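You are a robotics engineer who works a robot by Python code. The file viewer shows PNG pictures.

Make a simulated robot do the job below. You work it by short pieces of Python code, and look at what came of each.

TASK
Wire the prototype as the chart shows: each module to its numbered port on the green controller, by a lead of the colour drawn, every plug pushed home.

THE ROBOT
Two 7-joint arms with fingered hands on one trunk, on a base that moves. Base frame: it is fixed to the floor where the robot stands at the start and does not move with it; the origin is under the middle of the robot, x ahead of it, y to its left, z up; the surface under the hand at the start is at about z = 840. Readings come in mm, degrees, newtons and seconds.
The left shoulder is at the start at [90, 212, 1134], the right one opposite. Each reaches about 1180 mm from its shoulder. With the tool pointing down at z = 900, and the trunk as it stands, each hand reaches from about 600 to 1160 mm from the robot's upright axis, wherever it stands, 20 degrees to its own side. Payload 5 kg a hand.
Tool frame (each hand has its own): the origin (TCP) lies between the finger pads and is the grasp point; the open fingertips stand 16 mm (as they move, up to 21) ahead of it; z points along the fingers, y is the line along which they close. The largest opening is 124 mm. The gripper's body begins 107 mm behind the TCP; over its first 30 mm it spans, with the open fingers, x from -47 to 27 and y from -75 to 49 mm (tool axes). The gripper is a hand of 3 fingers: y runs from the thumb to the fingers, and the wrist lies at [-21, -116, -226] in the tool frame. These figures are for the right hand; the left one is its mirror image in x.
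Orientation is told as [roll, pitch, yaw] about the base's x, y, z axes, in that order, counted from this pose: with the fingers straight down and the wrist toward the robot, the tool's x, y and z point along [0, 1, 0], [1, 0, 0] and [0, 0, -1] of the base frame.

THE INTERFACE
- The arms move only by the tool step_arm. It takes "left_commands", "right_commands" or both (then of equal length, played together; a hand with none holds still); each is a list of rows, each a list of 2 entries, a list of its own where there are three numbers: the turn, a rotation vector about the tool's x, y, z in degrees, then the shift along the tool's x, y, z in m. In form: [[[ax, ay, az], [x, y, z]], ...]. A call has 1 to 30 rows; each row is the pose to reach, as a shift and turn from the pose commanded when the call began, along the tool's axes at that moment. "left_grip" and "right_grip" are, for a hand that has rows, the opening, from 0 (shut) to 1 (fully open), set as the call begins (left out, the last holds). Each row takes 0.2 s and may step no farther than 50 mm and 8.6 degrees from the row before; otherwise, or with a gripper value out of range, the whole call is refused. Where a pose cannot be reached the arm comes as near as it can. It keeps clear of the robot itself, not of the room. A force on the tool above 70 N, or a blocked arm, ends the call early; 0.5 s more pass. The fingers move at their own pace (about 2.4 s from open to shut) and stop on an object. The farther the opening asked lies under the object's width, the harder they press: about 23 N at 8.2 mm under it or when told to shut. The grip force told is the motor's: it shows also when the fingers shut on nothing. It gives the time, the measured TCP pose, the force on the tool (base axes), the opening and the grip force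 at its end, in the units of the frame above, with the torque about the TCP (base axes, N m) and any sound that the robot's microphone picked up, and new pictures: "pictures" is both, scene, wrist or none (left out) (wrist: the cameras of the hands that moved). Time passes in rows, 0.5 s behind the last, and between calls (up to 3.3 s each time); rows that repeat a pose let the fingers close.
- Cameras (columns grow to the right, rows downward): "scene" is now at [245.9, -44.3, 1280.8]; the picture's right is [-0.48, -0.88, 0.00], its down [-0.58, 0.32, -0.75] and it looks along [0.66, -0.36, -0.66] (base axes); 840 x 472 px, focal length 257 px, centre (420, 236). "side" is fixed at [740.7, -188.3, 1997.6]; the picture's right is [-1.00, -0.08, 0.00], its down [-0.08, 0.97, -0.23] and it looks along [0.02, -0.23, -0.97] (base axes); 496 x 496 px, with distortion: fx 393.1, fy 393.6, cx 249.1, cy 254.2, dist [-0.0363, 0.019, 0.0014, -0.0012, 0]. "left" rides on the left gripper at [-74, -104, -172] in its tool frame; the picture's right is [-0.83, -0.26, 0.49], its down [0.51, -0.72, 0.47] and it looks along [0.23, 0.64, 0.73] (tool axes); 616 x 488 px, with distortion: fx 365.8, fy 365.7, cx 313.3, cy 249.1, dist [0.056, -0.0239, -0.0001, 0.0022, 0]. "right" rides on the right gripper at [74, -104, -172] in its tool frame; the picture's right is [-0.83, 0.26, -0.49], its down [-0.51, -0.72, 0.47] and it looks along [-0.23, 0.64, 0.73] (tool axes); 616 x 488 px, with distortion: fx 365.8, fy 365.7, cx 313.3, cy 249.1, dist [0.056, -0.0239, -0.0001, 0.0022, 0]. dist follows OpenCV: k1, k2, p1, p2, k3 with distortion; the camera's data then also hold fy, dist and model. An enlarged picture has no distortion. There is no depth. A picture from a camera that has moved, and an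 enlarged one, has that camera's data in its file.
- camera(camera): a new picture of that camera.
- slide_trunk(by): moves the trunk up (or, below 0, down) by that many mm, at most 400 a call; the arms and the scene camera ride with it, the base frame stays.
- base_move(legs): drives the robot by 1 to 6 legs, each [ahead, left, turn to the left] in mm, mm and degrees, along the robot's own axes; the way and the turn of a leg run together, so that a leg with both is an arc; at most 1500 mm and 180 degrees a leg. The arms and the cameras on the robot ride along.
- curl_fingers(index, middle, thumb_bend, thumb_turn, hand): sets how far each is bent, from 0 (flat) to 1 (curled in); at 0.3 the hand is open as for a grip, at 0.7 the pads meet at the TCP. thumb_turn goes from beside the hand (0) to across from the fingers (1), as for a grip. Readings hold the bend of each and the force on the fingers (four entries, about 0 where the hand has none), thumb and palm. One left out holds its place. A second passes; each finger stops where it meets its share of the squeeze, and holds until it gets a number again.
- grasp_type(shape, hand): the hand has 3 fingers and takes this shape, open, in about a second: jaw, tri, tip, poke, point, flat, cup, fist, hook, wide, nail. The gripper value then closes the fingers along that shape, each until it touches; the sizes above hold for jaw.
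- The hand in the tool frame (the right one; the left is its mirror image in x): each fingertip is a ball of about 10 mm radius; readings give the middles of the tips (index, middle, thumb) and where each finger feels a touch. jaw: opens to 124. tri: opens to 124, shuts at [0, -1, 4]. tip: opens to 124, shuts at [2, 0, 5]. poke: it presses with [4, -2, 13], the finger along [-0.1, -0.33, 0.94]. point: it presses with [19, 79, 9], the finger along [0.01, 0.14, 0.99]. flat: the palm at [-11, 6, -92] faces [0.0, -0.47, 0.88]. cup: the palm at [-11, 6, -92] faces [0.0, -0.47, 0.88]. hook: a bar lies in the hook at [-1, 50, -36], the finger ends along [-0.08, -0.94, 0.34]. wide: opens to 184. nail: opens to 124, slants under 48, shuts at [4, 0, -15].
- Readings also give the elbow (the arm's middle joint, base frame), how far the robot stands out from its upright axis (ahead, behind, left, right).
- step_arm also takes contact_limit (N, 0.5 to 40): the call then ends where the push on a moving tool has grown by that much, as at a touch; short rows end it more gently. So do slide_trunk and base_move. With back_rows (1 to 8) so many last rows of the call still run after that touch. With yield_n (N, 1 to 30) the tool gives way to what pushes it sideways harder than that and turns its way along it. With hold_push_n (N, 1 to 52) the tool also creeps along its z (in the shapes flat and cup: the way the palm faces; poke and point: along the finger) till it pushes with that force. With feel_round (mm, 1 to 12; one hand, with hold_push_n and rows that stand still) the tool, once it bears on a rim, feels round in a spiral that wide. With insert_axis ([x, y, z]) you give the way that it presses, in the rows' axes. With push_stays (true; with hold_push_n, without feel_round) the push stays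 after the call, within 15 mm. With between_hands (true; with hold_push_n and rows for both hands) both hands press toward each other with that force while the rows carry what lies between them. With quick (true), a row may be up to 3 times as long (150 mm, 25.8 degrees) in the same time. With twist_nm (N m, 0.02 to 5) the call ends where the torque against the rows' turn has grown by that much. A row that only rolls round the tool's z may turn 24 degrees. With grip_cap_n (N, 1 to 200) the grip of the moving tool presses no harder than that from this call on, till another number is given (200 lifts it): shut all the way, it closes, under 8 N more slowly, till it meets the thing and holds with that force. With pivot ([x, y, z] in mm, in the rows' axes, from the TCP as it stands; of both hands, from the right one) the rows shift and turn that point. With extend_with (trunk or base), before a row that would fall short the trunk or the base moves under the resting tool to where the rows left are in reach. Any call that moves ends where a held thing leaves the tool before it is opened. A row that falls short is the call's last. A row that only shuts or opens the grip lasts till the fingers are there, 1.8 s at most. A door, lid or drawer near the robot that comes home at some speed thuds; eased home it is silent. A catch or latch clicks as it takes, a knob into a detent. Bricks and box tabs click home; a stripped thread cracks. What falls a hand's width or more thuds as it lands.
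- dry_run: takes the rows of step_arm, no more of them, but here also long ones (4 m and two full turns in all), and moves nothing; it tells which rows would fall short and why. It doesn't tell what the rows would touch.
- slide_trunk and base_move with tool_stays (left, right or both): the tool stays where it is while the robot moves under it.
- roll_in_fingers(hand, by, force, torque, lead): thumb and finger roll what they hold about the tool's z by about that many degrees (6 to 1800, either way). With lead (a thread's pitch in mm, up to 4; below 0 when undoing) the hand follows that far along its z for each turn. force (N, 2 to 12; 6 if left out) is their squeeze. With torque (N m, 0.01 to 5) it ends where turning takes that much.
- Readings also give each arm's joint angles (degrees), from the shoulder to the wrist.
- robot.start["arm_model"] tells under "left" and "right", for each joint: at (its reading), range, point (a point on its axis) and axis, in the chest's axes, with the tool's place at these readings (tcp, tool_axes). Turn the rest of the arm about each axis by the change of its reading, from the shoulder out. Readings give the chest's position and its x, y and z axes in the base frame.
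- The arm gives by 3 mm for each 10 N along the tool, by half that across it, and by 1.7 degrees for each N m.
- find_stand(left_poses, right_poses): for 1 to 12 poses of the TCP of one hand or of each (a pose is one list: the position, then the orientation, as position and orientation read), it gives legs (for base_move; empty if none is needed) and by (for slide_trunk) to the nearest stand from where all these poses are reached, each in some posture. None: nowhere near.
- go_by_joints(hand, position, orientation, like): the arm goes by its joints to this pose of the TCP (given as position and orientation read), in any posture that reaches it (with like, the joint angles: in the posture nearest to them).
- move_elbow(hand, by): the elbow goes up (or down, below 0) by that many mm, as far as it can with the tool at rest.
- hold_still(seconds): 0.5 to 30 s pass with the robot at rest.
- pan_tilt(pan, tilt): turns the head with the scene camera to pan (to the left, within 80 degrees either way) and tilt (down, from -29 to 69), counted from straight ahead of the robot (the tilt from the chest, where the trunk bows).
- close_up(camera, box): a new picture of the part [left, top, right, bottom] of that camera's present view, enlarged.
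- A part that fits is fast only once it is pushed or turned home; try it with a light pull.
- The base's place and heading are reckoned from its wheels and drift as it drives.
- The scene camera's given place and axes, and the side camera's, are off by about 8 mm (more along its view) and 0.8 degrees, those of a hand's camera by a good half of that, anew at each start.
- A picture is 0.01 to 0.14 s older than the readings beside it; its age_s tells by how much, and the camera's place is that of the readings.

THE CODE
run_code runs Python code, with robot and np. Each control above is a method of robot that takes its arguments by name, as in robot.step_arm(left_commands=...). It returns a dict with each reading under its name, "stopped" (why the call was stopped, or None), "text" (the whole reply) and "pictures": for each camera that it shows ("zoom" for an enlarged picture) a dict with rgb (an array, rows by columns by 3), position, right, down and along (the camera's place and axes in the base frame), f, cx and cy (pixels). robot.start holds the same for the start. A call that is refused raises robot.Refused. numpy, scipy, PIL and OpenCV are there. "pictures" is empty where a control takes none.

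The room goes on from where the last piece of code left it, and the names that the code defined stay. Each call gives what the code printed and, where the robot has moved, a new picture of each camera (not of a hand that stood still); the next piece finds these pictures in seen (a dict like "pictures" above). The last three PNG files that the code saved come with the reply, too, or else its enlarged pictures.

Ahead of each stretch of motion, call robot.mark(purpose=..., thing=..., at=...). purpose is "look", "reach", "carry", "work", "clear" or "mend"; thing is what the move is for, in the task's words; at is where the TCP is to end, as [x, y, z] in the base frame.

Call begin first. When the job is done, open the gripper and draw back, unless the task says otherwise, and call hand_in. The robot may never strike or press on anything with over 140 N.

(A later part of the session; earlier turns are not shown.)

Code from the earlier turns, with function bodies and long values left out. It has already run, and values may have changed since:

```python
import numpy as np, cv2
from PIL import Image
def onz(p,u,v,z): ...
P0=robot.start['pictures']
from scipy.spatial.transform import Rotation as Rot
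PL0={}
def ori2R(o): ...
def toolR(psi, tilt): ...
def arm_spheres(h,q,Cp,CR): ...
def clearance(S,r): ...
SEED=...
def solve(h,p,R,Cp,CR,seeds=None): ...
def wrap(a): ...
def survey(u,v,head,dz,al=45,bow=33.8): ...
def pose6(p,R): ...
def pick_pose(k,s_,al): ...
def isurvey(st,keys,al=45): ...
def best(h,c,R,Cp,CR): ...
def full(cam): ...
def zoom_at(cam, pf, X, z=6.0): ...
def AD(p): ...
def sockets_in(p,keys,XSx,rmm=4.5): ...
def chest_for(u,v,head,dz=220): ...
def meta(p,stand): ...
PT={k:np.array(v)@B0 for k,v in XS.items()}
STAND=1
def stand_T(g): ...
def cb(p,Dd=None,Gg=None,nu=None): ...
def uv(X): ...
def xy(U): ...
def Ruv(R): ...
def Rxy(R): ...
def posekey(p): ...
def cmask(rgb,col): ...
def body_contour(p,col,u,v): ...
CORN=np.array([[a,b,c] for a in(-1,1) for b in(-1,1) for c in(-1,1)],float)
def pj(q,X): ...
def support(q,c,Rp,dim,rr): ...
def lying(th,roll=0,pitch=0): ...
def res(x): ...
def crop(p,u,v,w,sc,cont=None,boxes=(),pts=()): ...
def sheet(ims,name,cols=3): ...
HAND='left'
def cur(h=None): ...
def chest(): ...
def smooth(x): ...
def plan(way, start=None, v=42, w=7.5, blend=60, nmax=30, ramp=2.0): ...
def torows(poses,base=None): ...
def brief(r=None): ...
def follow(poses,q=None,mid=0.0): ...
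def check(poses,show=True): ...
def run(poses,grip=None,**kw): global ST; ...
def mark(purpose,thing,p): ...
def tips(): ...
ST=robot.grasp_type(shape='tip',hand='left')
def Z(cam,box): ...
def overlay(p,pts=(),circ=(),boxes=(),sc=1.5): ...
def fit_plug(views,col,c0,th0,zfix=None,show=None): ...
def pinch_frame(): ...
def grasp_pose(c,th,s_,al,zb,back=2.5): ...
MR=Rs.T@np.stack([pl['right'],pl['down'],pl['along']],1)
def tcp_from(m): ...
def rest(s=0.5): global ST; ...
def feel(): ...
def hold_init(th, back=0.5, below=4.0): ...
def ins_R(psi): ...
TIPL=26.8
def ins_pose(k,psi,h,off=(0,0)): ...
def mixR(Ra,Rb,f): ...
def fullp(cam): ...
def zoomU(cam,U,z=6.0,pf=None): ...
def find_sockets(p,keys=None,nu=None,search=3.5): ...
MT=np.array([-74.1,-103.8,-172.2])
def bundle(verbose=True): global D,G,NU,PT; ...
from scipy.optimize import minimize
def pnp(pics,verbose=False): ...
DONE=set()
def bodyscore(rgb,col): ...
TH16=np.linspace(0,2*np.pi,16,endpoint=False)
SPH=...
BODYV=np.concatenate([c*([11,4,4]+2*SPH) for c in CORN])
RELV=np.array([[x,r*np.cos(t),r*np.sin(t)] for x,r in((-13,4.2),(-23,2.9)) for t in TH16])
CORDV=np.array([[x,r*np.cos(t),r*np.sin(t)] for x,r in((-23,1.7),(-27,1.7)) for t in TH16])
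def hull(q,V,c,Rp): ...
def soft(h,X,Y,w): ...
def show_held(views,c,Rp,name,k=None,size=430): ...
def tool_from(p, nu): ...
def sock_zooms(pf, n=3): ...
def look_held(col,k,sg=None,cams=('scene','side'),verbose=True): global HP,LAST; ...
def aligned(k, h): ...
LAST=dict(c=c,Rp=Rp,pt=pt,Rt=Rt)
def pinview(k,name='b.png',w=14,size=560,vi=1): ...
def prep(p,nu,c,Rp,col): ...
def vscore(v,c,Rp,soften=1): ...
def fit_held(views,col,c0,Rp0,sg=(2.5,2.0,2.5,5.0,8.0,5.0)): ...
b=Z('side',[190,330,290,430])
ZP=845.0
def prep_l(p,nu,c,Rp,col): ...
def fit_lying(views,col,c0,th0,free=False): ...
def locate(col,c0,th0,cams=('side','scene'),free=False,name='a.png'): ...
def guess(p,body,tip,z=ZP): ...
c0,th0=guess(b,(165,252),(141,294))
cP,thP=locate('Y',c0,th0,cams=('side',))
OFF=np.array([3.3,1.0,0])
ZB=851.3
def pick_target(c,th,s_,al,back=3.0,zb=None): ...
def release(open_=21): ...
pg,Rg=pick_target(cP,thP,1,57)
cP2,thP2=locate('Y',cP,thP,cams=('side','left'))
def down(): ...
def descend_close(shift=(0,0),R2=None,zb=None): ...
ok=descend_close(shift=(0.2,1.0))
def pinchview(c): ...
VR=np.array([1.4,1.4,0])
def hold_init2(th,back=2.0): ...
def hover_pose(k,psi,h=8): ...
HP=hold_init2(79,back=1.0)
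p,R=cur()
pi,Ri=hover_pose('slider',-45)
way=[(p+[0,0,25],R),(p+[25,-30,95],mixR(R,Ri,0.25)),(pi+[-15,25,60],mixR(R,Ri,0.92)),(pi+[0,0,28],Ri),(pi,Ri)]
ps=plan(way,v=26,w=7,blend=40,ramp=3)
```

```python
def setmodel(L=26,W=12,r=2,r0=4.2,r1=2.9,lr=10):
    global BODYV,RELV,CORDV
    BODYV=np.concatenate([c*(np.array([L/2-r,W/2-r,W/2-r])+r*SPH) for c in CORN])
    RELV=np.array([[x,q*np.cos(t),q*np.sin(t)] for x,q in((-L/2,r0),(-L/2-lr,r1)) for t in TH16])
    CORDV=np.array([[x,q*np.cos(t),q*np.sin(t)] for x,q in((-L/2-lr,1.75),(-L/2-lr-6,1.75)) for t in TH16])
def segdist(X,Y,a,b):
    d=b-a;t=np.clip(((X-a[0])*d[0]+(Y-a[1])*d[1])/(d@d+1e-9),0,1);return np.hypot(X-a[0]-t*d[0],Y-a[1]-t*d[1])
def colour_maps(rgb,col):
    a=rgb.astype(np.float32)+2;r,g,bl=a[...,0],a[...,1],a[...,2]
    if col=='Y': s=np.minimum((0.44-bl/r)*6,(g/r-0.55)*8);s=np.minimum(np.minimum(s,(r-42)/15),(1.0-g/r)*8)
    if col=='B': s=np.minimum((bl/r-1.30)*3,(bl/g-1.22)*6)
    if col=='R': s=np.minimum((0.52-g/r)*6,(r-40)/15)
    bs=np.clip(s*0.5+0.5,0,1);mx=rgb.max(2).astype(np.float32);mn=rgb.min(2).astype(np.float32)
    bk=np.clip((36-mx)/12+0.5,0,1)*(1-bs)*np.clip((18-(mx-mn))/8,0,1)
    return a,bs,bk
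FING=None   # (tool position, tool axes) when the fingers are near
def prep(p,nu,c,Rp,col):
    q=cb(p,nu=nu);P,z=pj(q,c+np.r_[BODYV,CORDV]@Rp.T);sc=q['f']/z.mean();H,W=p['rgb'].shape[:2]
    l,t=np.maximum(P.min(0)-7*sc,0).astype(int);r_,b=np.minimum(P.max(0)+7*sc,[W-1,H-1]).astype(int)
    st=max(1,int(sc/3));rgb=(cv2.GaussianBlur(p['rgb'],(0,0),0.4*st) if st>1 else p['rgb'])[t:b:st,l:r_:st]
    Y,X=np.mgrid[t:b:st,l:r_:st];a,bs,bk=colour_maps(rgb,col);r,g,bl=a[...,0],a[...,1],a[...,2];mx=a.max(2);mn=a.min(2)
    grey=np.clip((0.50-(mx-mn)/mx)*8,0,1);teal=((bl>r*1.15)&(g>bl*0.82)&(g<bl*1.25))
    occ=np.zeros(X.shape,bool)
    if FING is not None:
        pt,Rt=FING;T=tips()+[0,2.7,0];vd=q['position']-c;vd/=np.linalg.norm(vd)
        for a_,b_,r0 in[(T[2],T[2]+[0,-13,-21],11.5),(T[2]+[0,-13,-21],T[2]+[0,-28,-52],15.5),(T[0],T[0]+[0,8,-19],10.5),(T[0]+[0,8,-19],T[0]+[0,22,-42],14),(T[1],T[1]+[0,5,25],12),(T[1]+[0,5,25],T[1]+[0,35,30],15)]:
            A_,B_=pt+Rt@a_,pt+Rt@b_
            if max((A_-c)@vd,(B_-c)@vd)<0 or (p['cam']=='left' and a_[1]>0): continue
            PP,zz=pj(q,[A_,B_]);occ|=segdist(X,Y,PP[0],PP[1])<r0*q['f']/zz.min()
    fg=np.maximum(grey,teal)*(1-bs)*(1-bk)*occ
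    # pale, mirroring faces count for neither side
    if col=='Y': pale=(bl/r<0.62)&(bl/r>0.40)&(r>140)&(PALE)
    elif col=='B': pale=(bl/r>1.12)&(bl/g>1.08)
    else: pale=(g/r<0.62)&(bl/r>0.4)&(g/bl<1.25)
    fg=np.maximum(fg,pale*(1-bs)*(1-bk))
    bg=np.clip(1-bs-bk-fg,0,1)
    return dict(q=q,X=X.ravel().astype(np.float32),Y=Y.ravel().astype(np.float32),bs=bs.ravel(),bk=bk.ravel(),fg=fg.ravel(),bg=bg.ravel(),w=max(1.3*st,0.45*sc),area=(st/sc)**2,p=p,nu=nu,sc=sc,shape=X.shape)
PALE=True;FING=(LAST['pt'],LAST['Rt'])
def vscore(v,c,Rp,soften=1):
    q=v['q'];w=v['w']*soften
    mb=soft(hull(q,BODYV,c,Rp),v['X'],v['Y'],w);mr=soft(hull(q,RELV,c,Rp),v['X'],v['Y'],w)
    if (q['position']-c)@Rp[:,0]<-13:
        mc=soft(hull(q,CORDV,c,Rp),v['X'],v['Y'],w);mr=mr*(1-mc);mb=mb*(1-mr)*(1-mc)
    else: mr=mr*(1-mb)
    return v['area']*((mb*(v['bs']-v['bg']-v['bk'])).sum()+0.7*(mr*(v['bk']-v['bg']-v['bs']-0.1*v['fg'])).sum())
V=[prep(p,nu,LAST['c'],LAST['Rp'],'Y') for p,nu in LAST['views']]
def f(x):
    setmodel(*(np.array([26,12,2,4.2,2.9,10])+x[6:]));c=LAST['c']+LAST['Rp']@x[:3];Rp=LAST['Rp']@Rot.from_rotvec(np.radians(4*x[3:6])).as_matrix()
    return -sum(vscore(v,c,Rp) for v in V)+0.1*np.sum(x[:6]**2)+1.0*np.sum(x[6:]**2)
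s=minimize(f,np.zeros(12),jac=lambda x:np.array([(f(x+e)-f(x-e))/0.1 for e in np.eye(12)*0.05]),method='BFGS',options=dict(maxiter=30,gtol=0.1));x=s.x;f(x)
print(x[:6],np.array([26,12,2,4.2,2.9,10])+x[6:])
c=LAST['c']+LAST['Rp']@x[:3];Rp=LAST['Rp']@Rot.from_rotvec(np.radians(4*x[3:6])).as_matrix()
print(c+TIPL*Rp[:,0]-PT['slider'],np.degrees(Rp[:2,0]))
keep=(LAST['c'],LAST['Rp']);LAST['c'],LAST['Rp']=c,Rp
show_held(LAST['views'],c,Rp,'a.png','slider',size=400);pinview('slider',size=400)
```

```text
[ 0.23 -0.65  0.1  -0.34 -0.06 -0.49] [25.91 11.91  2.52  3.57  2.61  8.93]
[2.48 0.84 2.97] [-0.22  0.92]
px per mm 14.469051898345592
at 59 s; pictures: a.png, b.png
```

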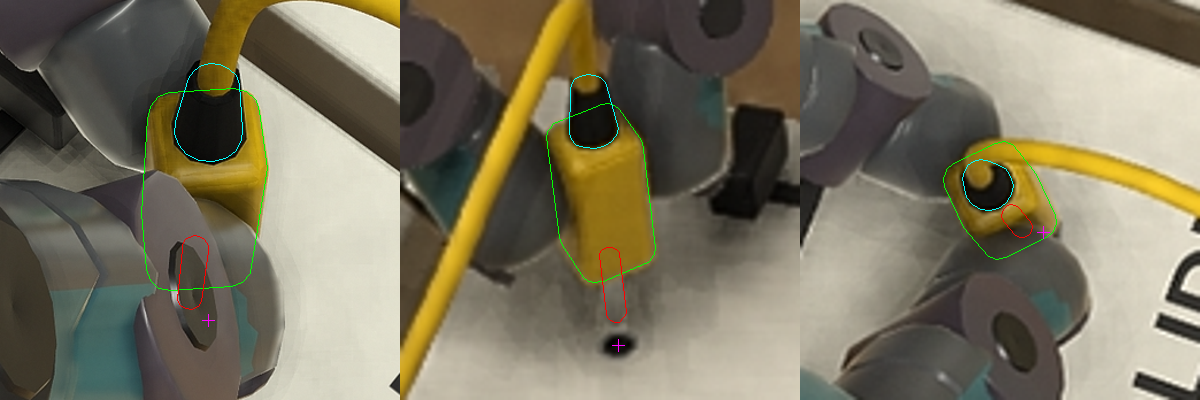

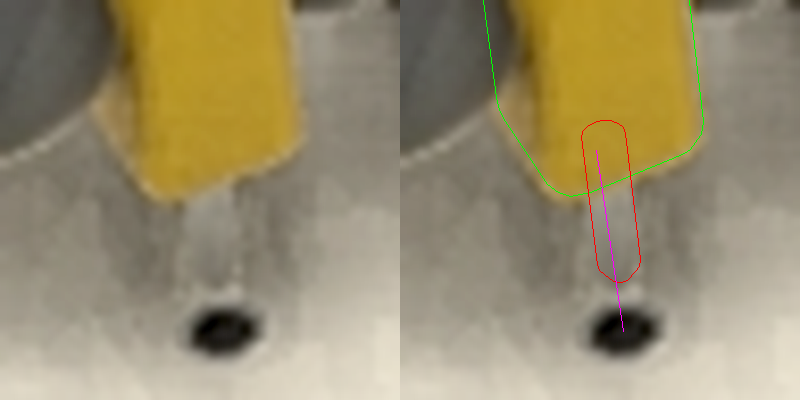

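```python
setmodel(26,12,2.5,4.0,2.7,9.5)
def insert(k,name,extra=(0,0),push=16):
    h0=(LAST['c']+TIPL*LAST['Rp'][:,0]-PT[k])[2]
    p,R=cur();pa,Ra=aligned(k,h0);pa=pa+[extra[0],extra[1],0];dz0=pa[2]
    lat=np.linalg.norm(pa-p);ang=np.degrees(Rot.from_matrix(R.T@Ra).magnitude());n=int(max(2,np.ceil(lat/2.5),np.ceil(ang/2.5)))
    top=min(h0,2.5);ps=[]
    for i in range(1,n+1): f=i/n;ps.append((p+(pa-p)*f+[0,0,(top-h0)*f*f],mixR(R,Ra,f)))
    ps+=[(pa+[0,0,h-h0],Ra) for h in np.arange(top-0.8,-11.5,-1.1)]
    mark('work',name,pa+[0,0,-13.8-h0])
    run(ps,contact_limit=5);depth=dz0-cur()[0][2]-h0;print('depth about',round(depth,1))
    if depth<4.5: return False
    return home(k,name,push)
def home(k,name,push=16):
    p,R=cur();run([(p,R)]*8,hold_push_n=push,insert_axis=down());snap='snap' in ST['text'];print('pressed',round(p[2]-cur()[0][2],1),'snap',snap);feel()
    return snap
def pull(name):
    p,R=cur();mark('work','light pull on '+name,p+[0,0,2])
    run([(p,R)]*5,hold_push_n=1.5,insert_axis=(-np.array(down())).tolist());print('rose',round(cur()[0][2]-p[2],1))
def look_held(col,k,sg=None,cams=('scene','side'),verbose=False):
    global HP,LAST,FING
    pf=fullp('left');hz=Z('left',[245,265,395,384]);nl=pnp(sock_zooms(pf)+[hz],verbose)
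    pt,Rt=tool_from(hz,nl);FING=(pt,Rt);c0=pt+Rt@HP[0];views=[(hz,nl)]
    for cam in cams:
        a=zoomU(cam,c0-[0,0,8]);views.append((a,pnp([a])))
    c,Rp,x,V=fit_held(views,col,c0,Rt@HP[1],**({'sg':sg} if sg else {}))
    HP=(Rt.T@(c-pt),Rt.T@Rp);LAST=dict(c=c,Rp=Rp,pt=pt,Rt=Rt,views=views)
    tip=c+TIPL*Rp[:,0]-PT[k];T=tips()
    print('fit change',x.round(1),'| tip-socket',tip.round(2),'| tilt u,v deg',np.degrees(Rp[:2,0]).round(1),'| rel pinch',(HP[1].T@(HP[0]-(T[0]+T[2])/2)).round(1),'| vis-read',(pt-cur()[0]).round(1))
    show_held(views,c,Rp,'a.png',k,size=340);return tip
def brief(r=None):
    r=r or ST;p,R=cur();h=HAND
    print('t',r['clock'],'stop:',(r['stopped'] or '')[:75],'| tcp',p.round(1),'F',Ruv(np.array(r[h+'_wrist_force'])).round(1),'w',r[h+'_gripper_width'],'gf',r[h+'_finger_force'],'| q',np.round(r[h+'_joint angles']).astype(int).tolist(),'elbow',uv(r[h+'_elbow']).round(0))
    std=('clock','left_','right_','trunk travel','robot x','stands out','chest','head pan','left joints allow','right joints allow')
    for l in r['text'].split('\n'):
        if not l.startswith(std) and 'changed by as much as was asked' not in l: print('   ',l)
if insert('slider','first yellow lead into the slider',extra=(0.3,-0.4)):
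    pull('the plug in the slider')
look_held('Y','slider')
```

```text
t 62.5 stop:  | tcp [959.2 -88.5 902. ] F [ 0.4 -0.6  2.3] w 7.6 gf 23.2 | q [8, 44, 23, 88, 85, -82, -17] elbow [ 518.  109. 1024.]
depth about 7.6
t 64.3 stop:  | tcp [959.  -88.7 894.7] F [ 1.8 -0.6 15. ] w 7.9 gf 23.3 | q [8, 44, 23, 87, 85, -81, -18] elbow [ 514.  108. 1022.]
    heard: snap
pressed 7.3 snap True
tips [[-4.4, 10.6, 5.1], [12.3, -2.5, -71.6], [-0.3, -14.2, 2.6]] z [np.float64(892.5), np.float64(893.1)] forces [24.9, 0.0, 0.0, 0.1, 23.2, 0.1] touch [[-2.8, 5.5, 4.7], None, [-2.0, -7.3, 2.8]]
t 65.5 stop:  | tcp [958.7 -90.2 898.3] F [-0.1  0.2 -4. ] w 7.0 gf 23.2 | q [8, 44, 23, 88, 85, -82, -17] elbow [ 511.  111. 1023.]
rose 3.6
fit change [ 0.4 -0.7  0.2 -0.8  1.1 -1.5] | tip-socket [  0.23  -0.03 -11.95] | tilt u,v deg [1.4 0.9] | rel pinch [3.8 2.6 4.5] | vis-read [ 1.9  1.7 -0.2]
at 66 s; pictures: scene, left, side, a.png
```

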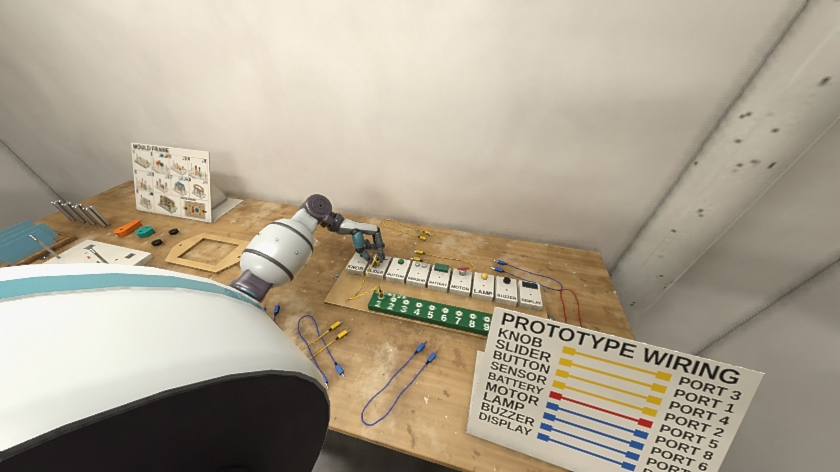

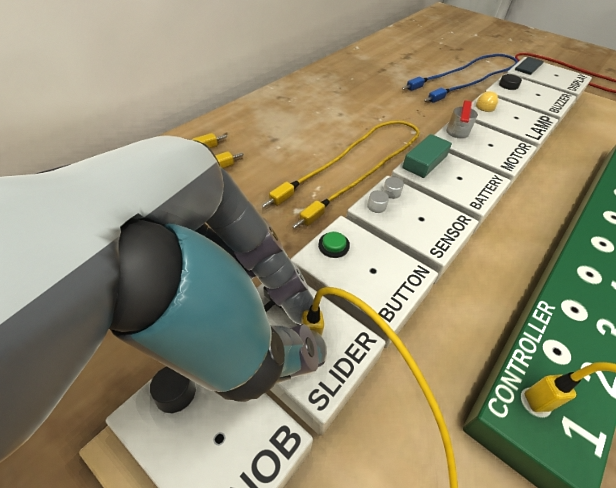

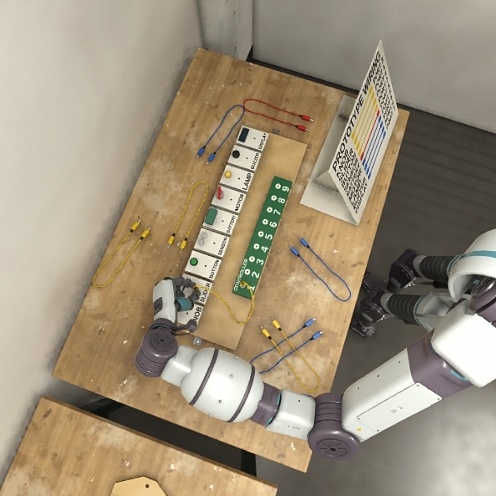

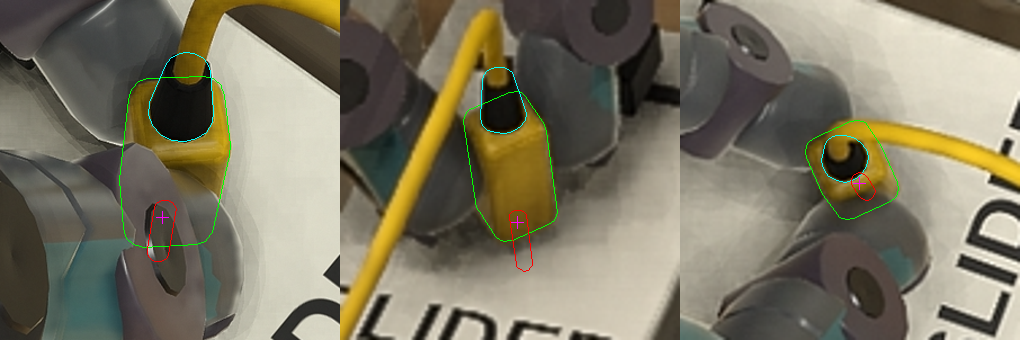

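```python
DONE.add('slider')
Cp,CR=chest()
def finger_caps(T=None):
    ti,tm,tt=np.array([-3,11.3,4.9]),np.array([12.8,-4,-70.]),np.array([0,-14.5,3.4])
    return [(tt,tt+[0,-13,-21],10.5),(tt+[-5,-13,-21],tt+[5,-13,-21],12),(tt+[0,-13,-21],tt+[0,-30,-55],12),(tt+[0,-30,-60],tt+[0,-35,-105],20),(tt+[-4,-6,12],tt+[4,-6,12],2),
            (ti,ti+[0,8,-19],9.5),(ti+[-4,8,-19],ti+[4,8,-19],10.5),(ti+[0,8,-19],ti+[0,22,-42],10),(ti+[-4,22,-42],ti+[4,22,-42],12),(ti+[0,22,-42],ti+[-5,30,-90],12),
            (np.array([14,0,-46.]),np.array([15,32,-46.]),11.5),(np.array([14,0,-46.]),tm,10),(np.array([15,32,-46.]),np.array([15,40,-90.]),12)]
def neighbour_gap(s_,psi,al,dv):
    R=toolR(psi,-s_*(90-al));m=np.array([-1.5,-1.6,4.1]);lean=np.array([np.cos(np.radians(psi+90*s_)),np.sin(np.radians(psi+90*s_)),0])
    p=np.array([0,0,16.])+4*lean-R@m
    ax=np.array([[0,dv,z] for z in np.arange(0,38,2.)]);rr=np.where(ax[:,2]<=26,7.5,3.5);best=99
    for a,b,r in finger_caps():
        P=p+(a+np.linspace(0,1,8)[:,None]*(b-a))@R.T;d=np.linalg.norm(P[:,None]-ax[None],axis=2)-r-rr[None];best=min(best,d.min())
    return best
for s_,psis in((1,range(-90,106,15)),(-1,range(-135,31,15))):
    print('s',s_)
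    for psi in psis:
        line=f'psi {psi:5d} gap left {neighbour_gap(s_,psi,57,40):4.0f} right {neighbour_gap(s_,psi,57,-40):4.0f} |'
        for k in(2,3,5,6,9,'knob','sensor','motor','display'):
            o=solve('left',PT[k]+[0,0,18],toolR(psi,-s_*33),Cp,CR,seeds=SEED['left'][:4]+[np.radians(ST['left_joint angles'])])
            line+=f' {k}:'+(f"{o[0][0]:3.0f}"+(f"c{o[0][2][0]:.0f}" if o[0][2][0]<60 else '') if o else ' --')
        print(line)
```

```text
s 1
psi   -90 gap left    2 right    5 | 2: 30 3: 31 5: 30 6: 31 9: 32 knob: 14 sensor: 23 motor: 27 display: 30
psi   -75 gap left   -3 right   10 | 2: 34 3: 35 5: 37 6: 37 9: 38 knob: 22 sensor: 32 motor: 33 display: 37
psi   -60 gap left  -10 right   14 | 2: 38 3: 40 5: 38 6: 37 9: 39 knob: 31 sensor: 37 motor: 39 display: 43
psi   -45 gap left  -11 right   17 | 2: 36 3: 34 5: 31 6: 31 9: 32 knob: 35 sensor: 43 motor: 46 display: 49
psi   -30 gap left   -4 right   21 | 2: 29 3: 28 5: 25 6: 25 9: 26 knob: 41 sensor: 44 motor: 41 display: 47
psi   -15 gap left    4 right   24 | 2: 23 3: 22 5: 19 6: 19 9: 21c36 knob: 47 sensor: 37 motor: 35 display: 42
psi     0 gap left   -1 right   27 | 2: 18 3: 16 5: 14 6: 14 9: 17c19 knob: 43 sensor: 30 motor: 29 display: 38c40
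psi    15 gap left   -0 right   26 | 2: 13 3: 12 5: 11 6: 11 9: 15c14 knob: 36 sensor: 25 motor: 26 display: 30c2
psi    30 gap left    1 right   21 | 2:  9 3:  9 5:  9 6: 10c54 9: 16c-20 knob: 30 sensor: 22 motor: 24 display: 22c-38
psi    45 gap left   -3 right   16 | 2:  7 3:  7 5:  9 6: 10c40 9: 12c-35 knob: 26 sensor: 21 motor: 25c45 display: 23c-43
psi    60 gap left   -4 right   13 | 2:  8 3:  8 5: 11c46 6: 13c7 9: 16c-36 knob: 24 sensor: 22 motor: 22c2 display:  6c-50
psi    75 gap left    1 right    9 | 2: 10 3: 11 5: 12c-1 6: 11c-39 9: 11c-49 knob: 24 sensor: 22 motor: 17c-21 display:  8c-50
psi    90 gap left    5 right    2 | 2: 13 3: 15c39 5:  8c-38 6:  7c-45 9:  4c-45 knob: 26 sensor: 18c52 motor: 12c-40 display:  4c-34
psi   105 gap left   10 right   -3 | 2: 13c44 3: 11c8 5:  7c-61 6:  4c-63 9:  1c-67 knob: 23 sensor: 14c35 motor:  4c-29 display:  0c-47
s -1
psi  -135 gap left   -8 right   20 | 2: 31 3: 30 5: 28 6: 28 9: 30 knob: 29 sensor: 47 motor: 44 display: 51
psi  -120 gap left   -9 right   16 | 2: 26 3: 24 5: 23 6: 22 9: 24 knob: 54 sensor: 41 motor: 39 display: 47
psi  -105 gap left   -3 right   11 | 2: 21 3: 19 5: 18 6: 18 9: 20 knob: 47 sensor: 35 motor: 34 display: 43
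psi   -90 gap left    2 right    5 | 2: 16 3: 15 5: 14 6: 14 9: 17c36 knob: 40 sensor: 29 motor: 29 display: 40
psi   -75 gap left    8 right    1 | 2: 12 3: 11 5: 11 6: 11 9: 16c-1 knob: 35 sensor: 25 motor: 27 display: 39c30
psi   -60 gap left   11 right   -5 | 2:  9 3:  9 5:  9 6: 10 9: 17c-38 knob: 30 sensor: 23 motor: 26 display: 40c13
psi   -45 gap left   14 right   -6 | 2:  8 3:  8 5: 10 6: 11c32 9: 19c-47 knob: 27 sensor: 22 motor: 27 display: 30c6
psi   -30 gap left   18 right   -2 | 2:  8 3:  9 5: 12c30 6: 14c-0 9: 18c-50 knob: 25 sensor: 23 motor: 25c49 display: 21c7
psi   -15 gap left   23 right    5 | 2: 10 3: 11 5: 15c2 6: 15c-38 9: 12c-57 knob: 26 sensor: 25 motor: 15c34 display: 12c2
psi     0 gap left   27 right   12 | 2: 14 3: 13c51 5: 10c-22 6:  8c-34 9:  6c-55 knob: 28 sensor: 17 motor: 13c22 display:  4c8
psi    15 gap left   27 right    7 | 2: 18 3: 17c31 5:  8c-29 6:  9c-62 9:  6c-60 knob: 20 sensor: 13c44 motor:  9c18 display:  6c-48
psi    30 gap left   23 right   -1 | 2: 11c52 3:  9c20 5:  6c-33 6: 15c32 9:  1c-43 knob: 14 sensor: 13 motor:  5c-1 display:  2c-28
at 66 s; pictures: none, as the robot has not moved
```

```python
def locate(col,c0,th0,cams=('side','scene'),free=False,name='a.png',near=False):
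    global FING,PALE
    views=[];FING=None;PALE=False
    for cam in cams:
        a=zoomU(cam,c0,z=6 if cam!='left' else 3.5);views.append((a,np.zeros(6)))
    if near: FING=(cur()[0]+VR,cur()[1])
    c,th,Rp,x=fit_lying(views,col,[c0[0],c0[1],ZP] if not free else c0,th0,free);PALE=True
    print('plug at',c.round(1),'th',round(th,1),'change',x.round(1));show_held(views,c,Rp,name,size=280);return c,th
def first_guess(k): return np.r_[(PL0[k]['tip']-26.5*PL0[k]['d'])[:2]+[-1.5,0.5],ZP],PL0[k]['th']
cP,thP=locate('Y',*first_guess('Yb1'))
def retreat_way(s_,d=25,up=25):
    p,R=cur();return (p-d*R[:,2]+[0,0,up],R)
pg,Rg=pick_target(cP,thP,1,57,back=3.5)
p,R=cur()
def way_to_pick(pg,Rg,s_=1,zmid=1000,h=28,f1=0.2):
    p,R=cur();w0=retreat_way(s_)
    a=w0[0]+(pg-w0[0])*0.25;a[2]=zmid;b=pg+(w0[0]-pg)*0.08;b[2]=max(pg[2]+100,0)
    return [w0,(a,mixR(R,Rg,f1)),(b,mixR(R,Rg,0.95)),(pg+[0,0,h+25],Rg),(pg+[0,0,h],Rg)]
way=way_to_pick(pg,Rg);ps=plan(way,v=32,w=7.5,blend=50,ramp=3);check(ps)
```

```text
plug at [708.7 -78.8 845. ] th -34.5 change [ 1.1  0.3 -0.   0.5  0.1 -1.4]
22 rows; model ok True margin 20 arm clr(chart,table,wall) [401.  90. 275.] hand clr [323.  17. 240.] end q [ -21.   11.   52.  117.  100.  -95. -145.] elbow [201.   8. 958.]
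dry: every row is in reach
left fingertips at the last pose, as now bent (base frame): [[655.0, -272.0, 878.0], [634.0, -217.0, 931.0], [674.0, -256.0, 880.0]]
at 66 s; pictures: scene, side, a.png
```

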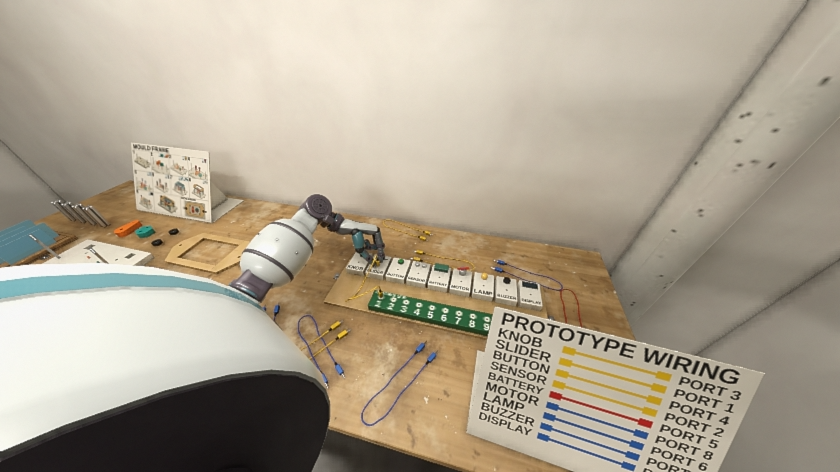

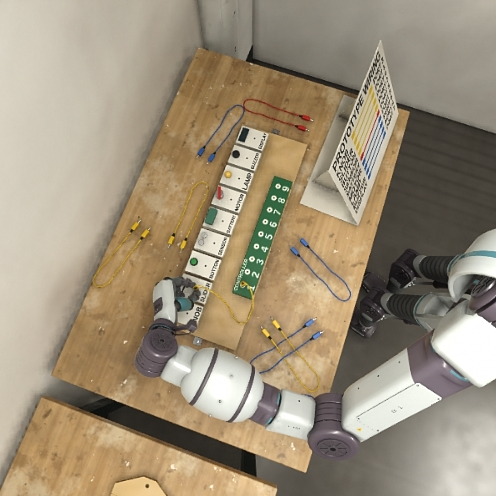

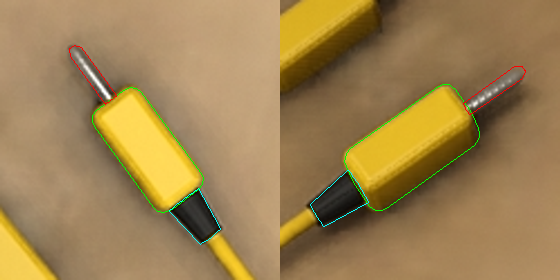

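```python
PFC={}
def fullp(cam):
    if cam=='left':
        p,R=ST['left_position'],ori2R(ST['left_orientation']);m={k:v for k,v in P0['left'].items() if k!='rgb'}
        m['position']=np.array(p)+R@MT;m['right'],m['down'],m['along']=(R@MR).T;m['cam']='left';m['stand']=STAND;return m
    if cam not in PFC:
        p=full(cam);p['cam']=cam;p['stand']=STAND;PFC[cam]=p
    return PFC[cam]
def pre_check(c,th,col,free=False):
    # where the pinch stands over the plug, by the hand camera
    global FING,PALE
    a=zoomU('left',c,z=3.5);b=zoomU('side',c);pt,Rt=tool_from(a,np.zeros(6));FING=(pt,Rt);PALE=False
    c2,th2,Rp,x=fit_lying([(b,np.zeros(6))],col,c,th,free)
    # let the hand view's own pose error go free: fit a shift across the view
    v=prep_l(a,np.zeros(6),c2,Rp,col);q=v['q'];PALE=True
    f=lambda y,so:-vscore(v,c2+y[0]*q['right']+y[1]*q['down'],Rp,so)+0.3*(y@y)
    y=np.zeros(2)
    for so in(8,3,1): y=minimize(lambda y:f(y,so),y,method='Nelder-Mead',options=dict(initial_simplex=y+np.array([[0,0],[1,0],[0,1.]]),xatol=0.05,fatol=0.1)).x
    sh=y[0]*q['right']+y[1]*q['down'];m,Rq=pinch_frame();g=pt+Rt@(m+[0,YOFF,0])-sh;Lm=lying(th2)
    d=Lm.T@(g-c2);print('plug moved',(c2-c).round(1),round(th2-th,1),'| pinch from plug centre (along, across, up)',d.round(1),'| view shift',(Lm.T@sh).round(1),'| by reading',(Lm.T@(cur()[0]+OFF+cur()[1]@m-c2)).round(1))
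    show_held([(a,np.zeros(6))],c2+sh,Rp,'a.png',size=300);i1=Image.open('a.png').copy();u,v_=pj(cb(b),c2)[0][0]
    sheet([i1,crop(b,u,v_,75,2.0,pts=[(pj(cb(b),[g,g+16.2*(Rt@Rq[:,1])*1.3,g-16.2*(Rt@Rq[:,1])*1.3])[0],(255,0,255))])],'a.png',2)
    return c2,th2,d
YOFF=2.3
mark('clear','plug in the slider',way[0][0]);release()
mark('reach','second yellow lead, first plug',pg)
run(plan(way_to_pick(pg,Rg),v=32,w=7.5,blend=50,ramp=3))
cP,thP,dP=pre_check(cP,thP,'Y')
def seated(ks,col,name='b.png'):
    # fit standing plugs in the head and overhead cameras
    global FING,PALE
    ims=[];FING=None
    for k in ks:
        c0=PT[k]+[0,0,13];views=[(a,pnp([a])) for a in(zoomU('scene',c0),zoomU('side',c0))];best=None
        for yaw in(0,30,60):
            y=np.array([np.cos(np.radians(yaw)),np.sin(np.radians(yaw)),0]);x=np.array([0,0,-1.]);Rp0=np.stack([x,y,np.cross(x,y)],1)
            c,Rp,xx,V=fit_held(views,col if isinstance(col,str) else col[k],c0,Rp0,sg=(4,0.3,0.3,30,1.5,1.5));sc=sum(vscore(v,c,Rp) for v in V)
            if best is None or sc>best[0]:best=(sc,c,Rp)
        sc,c,Rp=best;print(k,'gap under the body',round((c+13*Rp[:,0]-PT[k])[2],2),'tilt',np.degrees(Rp[:2,0]).round(1),'score',round(sc))
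        show_held(views[:1],c,Rp,name,size=240);ims.append(Image.open(name).copy())
    sheet(ims,name,5)
seated([1,'slider'],'Y')
```

```text
t 67.3 stop:  | tcp [958.3 -89.2 898. ] F [ 0.2 -1.2  0.1] w 23.5 gf 0.0 | q [8, 44, 23, 88, 85, -82, -18] elbow [ 513.  109. 1024.]
t 72.1 stop:  | tcp [700.3 -80.3 882.2] F [0.5 0.5 0.1] w 22.9 gf 0.1 | q [-24, 13, 50, 117, 102, -92, -146] elbow [196.  25. 973.]
plug moved [ 0.1 -0.3  0. ] 0.3 | pinch from plug centre (along, across, up) [-2.1 -4.2 32.2] | view shift [-1.5 -2.1  2. ] | by reading [-1.6 -2.4 33.7]
1 gap under the body 0.65 tilt [ 0.4 -0.3] score 321
slider gap under the body 1.88 tilt [ 1.1 -0.1] score 304
at 72 s; pictures: scene, left, side, a.png, b.png
```

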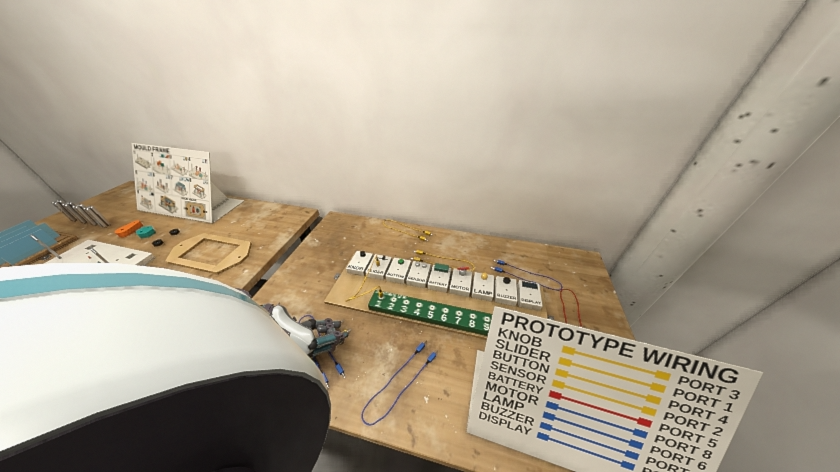

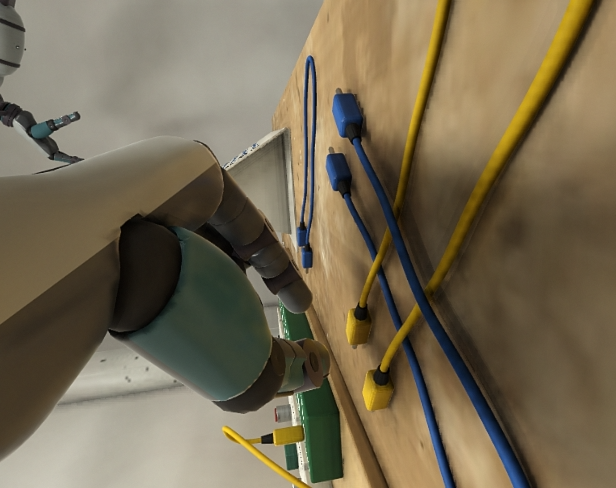

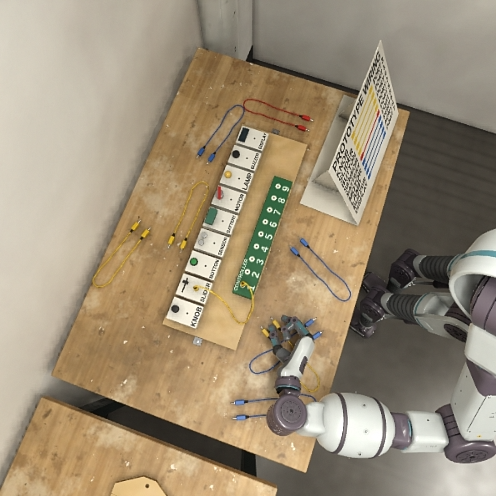

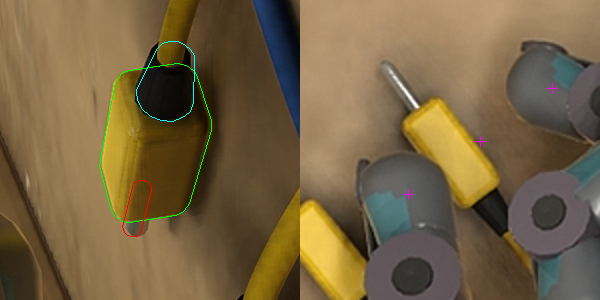

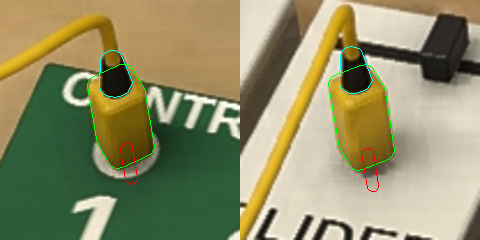

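```python
a=zoomU('left',PT[1]+[0,0,8],z=6);b=zoomU('scene',PT['slider']+[0,0,8]);c_=zoomU('scene',PT[1]+[0,0,8])
def cr(p,U,mm,size=420):
    q=cb(p);P,z=pj(q,U);w=int(mm*q['f']/z[0]);return crop(p,*P[0],w,size/2/w)
sheet([cr(a,PT[1]+[0,0,8],22),cr(b,PT['slider']+[0,0,12],22),cr(c_,PT[1]+[0,0,12],22)],'a.png')
```

```text
at 72 s; pictures: a.png
```

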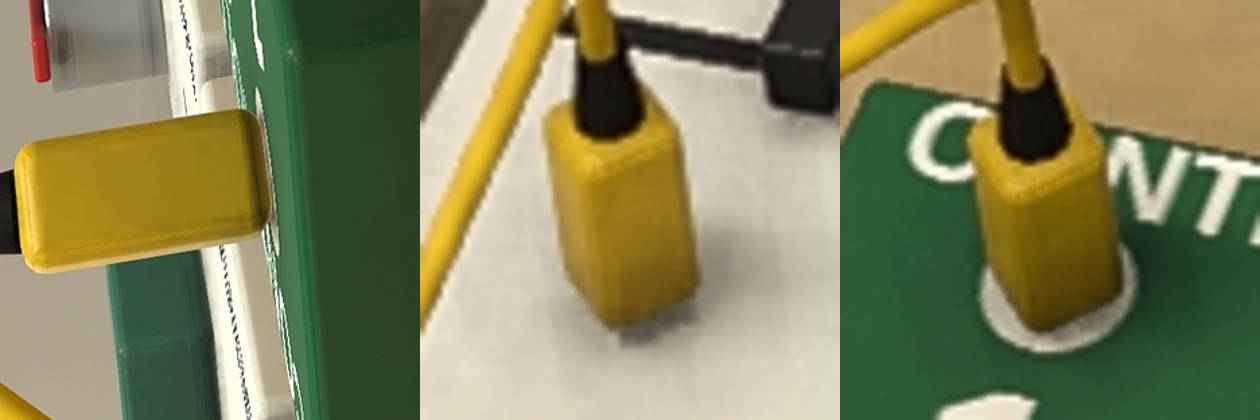

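```python
def pick_now(c,th,d,back=3.5,gain=0.9,zb=None):
    sh=lying(th)@np.array([(-back-d[0])*gain,-d[1]*gain,0])
    ok=descend_close(shift=sh[:2],zb=zb);print('held',ok);pinchview(c);return ok
ok=pick_now(cP,thP,dP)
```

```text
t 74.8 stop: stopped in row 11 (left hand): the force on the tool changed by as much as  | tcp [700.9 -73.5 853.9] F [ 0.1 -0.8  1.1] w 22.1 gf 0.1 | q [-23, 13, 49, 114, 101, -92, -149] elbow [193.  23. 967.]
tips [[-2.2, 19.4, 5.5], [12.1, -4.7, -57.0], [1.4, -21.3, 3.7]] z [np.float64(850.7), np.float64(851.3)] forces [0.0, 0.1, 0.0, 0.0, 1.6, 0.0] touch [None, None, [-4.0, -26.1, 14.6]]
t 76.9 stop:  | tcp [700.5 -73.2 854.1] F [0.5 0.1 2.4] w 10.3 gf 23.3 | q [-23, 13, 49, 114, 101, -92, -149] elbow [195.  23. 971.]
tips [[-3.5, 11.9, 5.1], [12.1, -3.2, -70.4], [1.2, -13.4, 2.7]] z [np.float64(849.4), np.float64(852.5)] forces [20.6, 0.0, 0.0, 0.0, 19.1, 0.0] touch [[-1.1, 7.1, 5.5], None, [0.3, -6.4, 3.3]]
held True
at 77 s; pictures: scene, left, side, a.png
```

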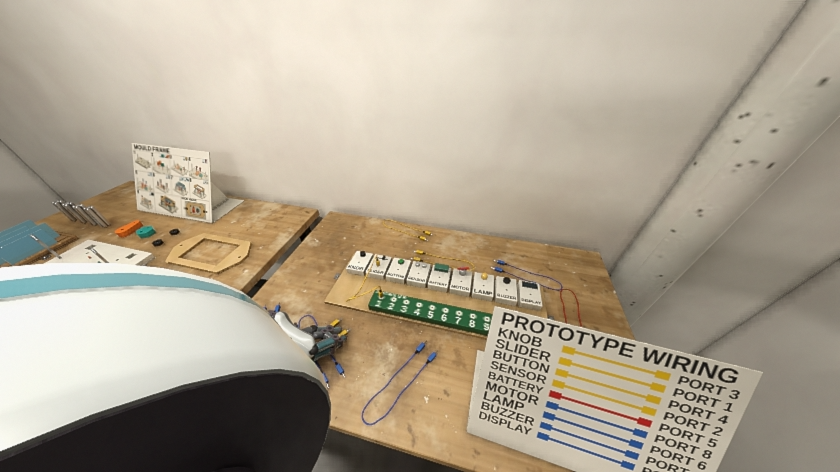

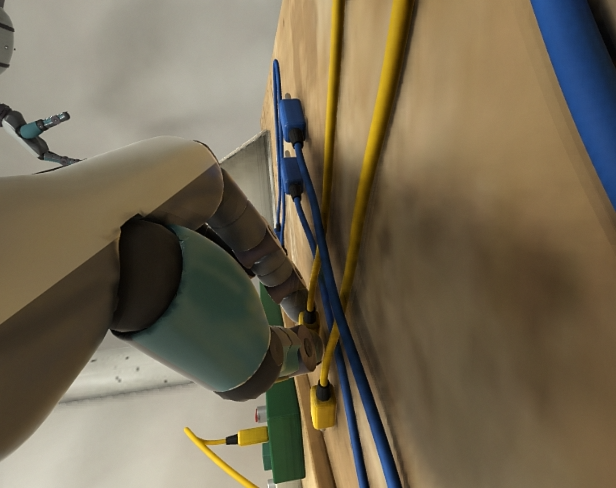

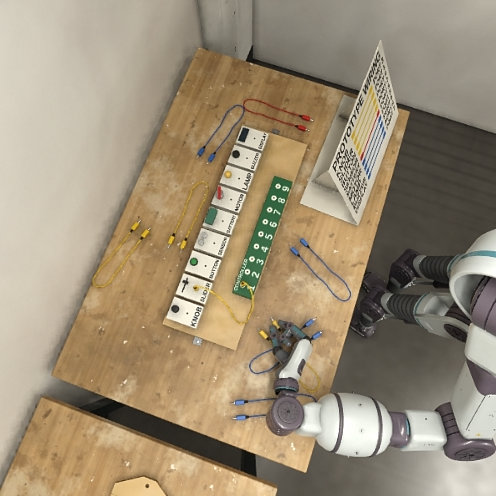

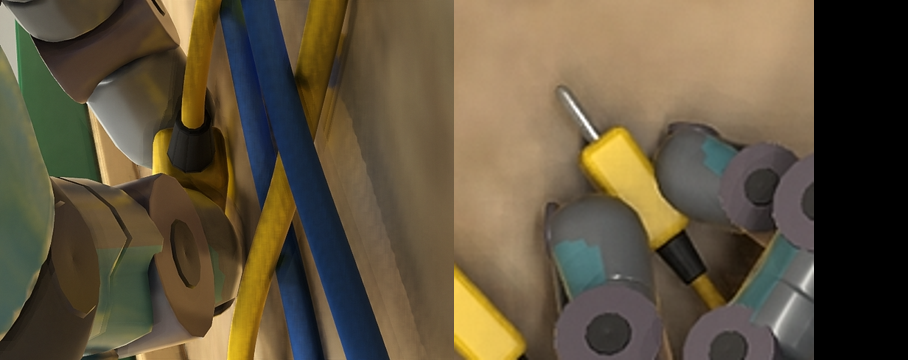

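```python
def carry(k,psi,name,via,h=7,v=26,w=7,go=True,lift=25):
    p,R=cur();pi,Ri=hover_pose(k,psi,h)
    way=[(p+[0,0,lift],R)]+[(np.array(a,float),mixR(R,Ri,f)) for a,f in via]+[(pi+[0,0,30],Ri),(pi,Ri)]
    ps=plan(way,v=v,w=w,blend=40,ramp=3);r=check(ps)
    if go and 'every row is in reach' in r['text']:
        mark('carry',name,pi);run(ps);feel();return True
    return False
def check(poses,show=True):
    o=follow(poses)
    print(len(poses),'rows; model ok',all(a[0] for a in o),'margin',round(min(a[1] for a in o)),'arm clr(chart,table,wall)',np.min([a[2] for a in o],0).round(0),'hand clr',np.min([a[3] for a in o],0).round(0),'end q',np.degrees(o[-1][4]).round(0),'elbow',o[-1][5].round(0))
    sub=poses if len(poses)<=30 else [poses[i] for i in np.linspace(0,len(poses)-1,30).round().astype(int)]
    r=robot.dry_run(**{HAND+'_commands':torows(sub)});print('dry:',' / '.join(l for l in r['text'].split('\n') if 'fingertips at the last' not in l));return r
HP=hold_init2(thP,back=3.5)
if carry(2,-100,'second yellow lead to port 2',[((745,-135,930),0.2),((815,-195,975),0.85)]):
    look_held('Y',2);pinview(2,size=300)
```

```text
20 rows; model ok True margin 11 arm clr(chart,table,wall) [362.  73. 253.] hand clr [238.  19. 253.] end q [  18.   47.    1.   94.   96. -103.  -40.] elbow [ 573.   95. 1044.]
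dry: every row is in reach
t 81.4 stop:  | tcp [ 841.9 -190.8  913.9] F [ 0.2 -0.2  0. ] w 9.6 gf 10.9 | q [18, 52, -3, 94, 100, -98, -42] elbow [ 577.  118. 1070.]
tips [[-4.2, 12.7, 4.6], [11.7, -2.9, -71.7], [-1.2, -13.6, 3.2]] z [np.float64(912.1), np.float64(912.1)] forces [7.9, 0.1, 0.1, 0.1, 7.9, 0.1] touch [[-3.0, 5.9, 4.4], None, [-1.5, -5.9, 3.6]]
fit change [ 2.5  0.4  0.4 -4.4  0.6 -1.5] | tip-socket [0.55 1.27 1.7 ] | tilt u,v deg [1.1 1.2] | rel pinch [6.8 2.2 3.5] | vis-read [2.3 2.  0.1]
px per mm 10.933753550359517
at 82 s; pictures: scene, left, side, a.png, b.png
```

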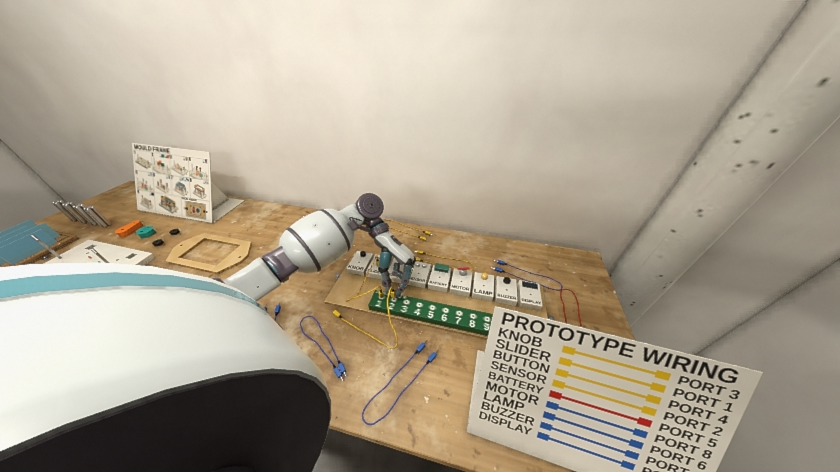

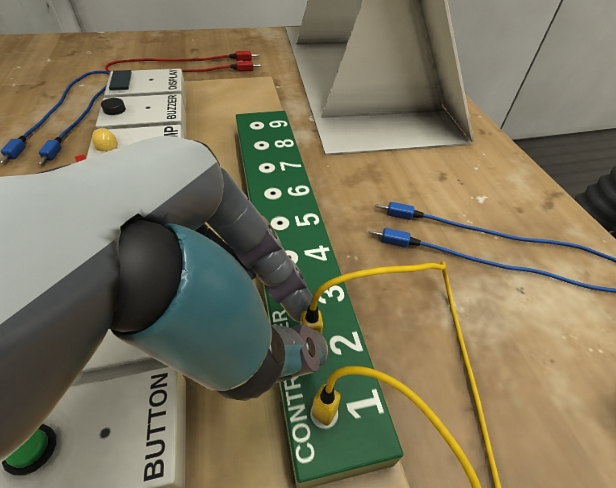

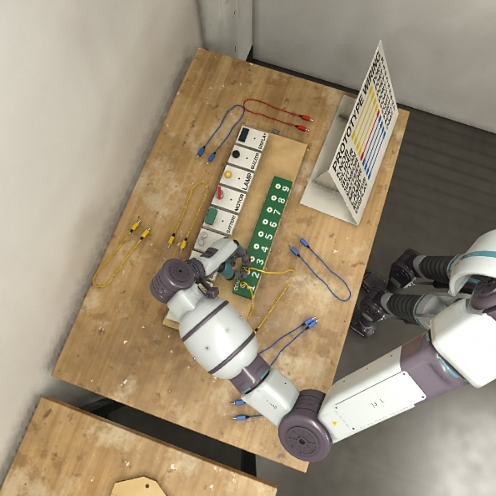

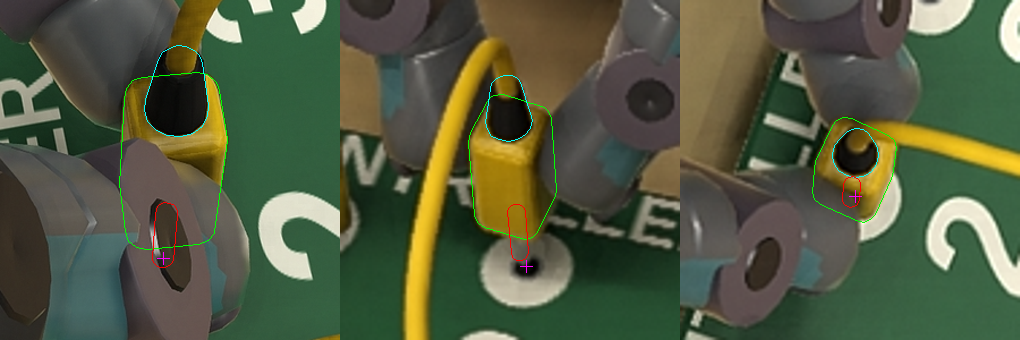

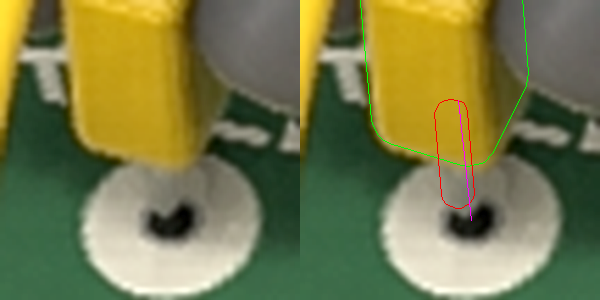

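```python
def nudge(dx,dy,vi=1):
    # the real pin tip lies dx mm to the right and dy mm lower in the picture than the fitted one
    p,nu=LAST['views'][vi];q=cb(p,nu=nu);c,Rp=LAST['c'],LAST['Rp'];tip=c+TIPL*Rp[:,0];u,v=pj(q,tip)[0][0];s=q['f']/np.dot(tip-q['position'],q['along'])
    t2=onz(q,u+dx*s,v+dy*s*0.6,tip[2]);rear=c-13*Rp[:,0]+0.25*(t2-tip);a=(t2-rear);a/=np.linalg.norm(a)
    ax=np.cross(Rp[:,0],a);Rp=Rot.from_rotvec(ax).as_matrix()@Rp;LAST['c'],LAST['Rp']=t2-TIPL*Rp[:,0],Rp
    print('tip moved by',(t2-tip).round(2),'tilt',np.degrees(Rp[:2,0]).round(1))
def home(k,name,push=16,grip=None):
    p,R=cur();run([(p,R)]*8,grip=grip,hold_push_n=push,insert_axis=down());snap='snap' in ST['text'];print('pressed',round(p[2]-cur()[0][2],1),'snap',snap);feel()
    return snap
def feed(k,name,extra=(0,0)):
    h0=(LAST['c']+TIPL*LAST['Rp'][:,0]-PT[k])[2]
    p,R=cur();pa,Ra=aligned(k,h0);pa=pa+[extra[0],extra[1],0];dz0=pa[2]
    lat=np.linalg.norm(pa-p);ang=np.degrees(Rot.from_matrix(R.T@Ra).magnitude());n=int(max(2,np.ceil(lat/2.5),np.ceil(ang/2.5),np.ceil((h0-2.5)/3)))
    top=min(h0,2.5);ps=[]
    for i in range(1,n+1): f=i/n;ps.append((p+(pa-p)*min(1,f*1.3)+[0,0,(top-h0)*f],mixR(R,Ra,min(1,f*1.3))))
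    ps+=[(pa+[0,0,h-h0],Ra) for h in np.arange(top-0.8,-11.5,-1.1)]
    mark('work',name,pa+[0,0,-13.8-h0])
    run(ps,contact_limit=5);depth=dz0-cur()[0][2]-h0;print('depth about',round(depth,1));return depth>4.5
nudge(1.3,0.6)
if feed(2,'second yellow lead into port 2'):
    home(2,'')
look_held('Y',2)
```

```text
tip moved by [-0.12 -1.34  0.  ] tilt [ 1.  -0.2]
t 84.9 stop: stopped in row 14 (left hand): the force on the tool changed by as much as  | tcp [ 842.5 -191.4  905. ] F [-0.8  0.1  2.3] w 9.7 gf 22.9 | q [18, 51, -5, 92, 99, -98, -42] elbow [ 579.  111. 1070.]
depth about 7.1
t 86.7 stop:  | tcp [ 843.4 -191.   902.3] F [-1.4 -1.7 14.7] w 9.9 gf 22.4 | q [19, 51, -5, 92, 99, -98, -42] elbow [ 582.  113. 1068.]
pressed 2.7 snap False
tips [[-2.9, 12.3, 4.1], [11.9, -3.1, -71.1], [-0.7, -14.2, 2.5]] z [np.float64(900.2), np.float64(900.9)] forces [24.3, 0.1, 0.0, 0.1, 23.5, 0.0] touch [[-4.1, 6.4, 4.5], None, [-1.1, -5.8, 3.4]]
fit change [-2.4 -0.4  0.3  0.  -4.7  1.5] | tip-socket [-0.44  0.43 -7.66] | tilt u,v deg [-4.9  0.3] | rel pinch [4.8 2.3 4.5] | vis-read [ 3.1  1.3 -0.2]
at 87 s; pictures: scene, left, side, a.png
```

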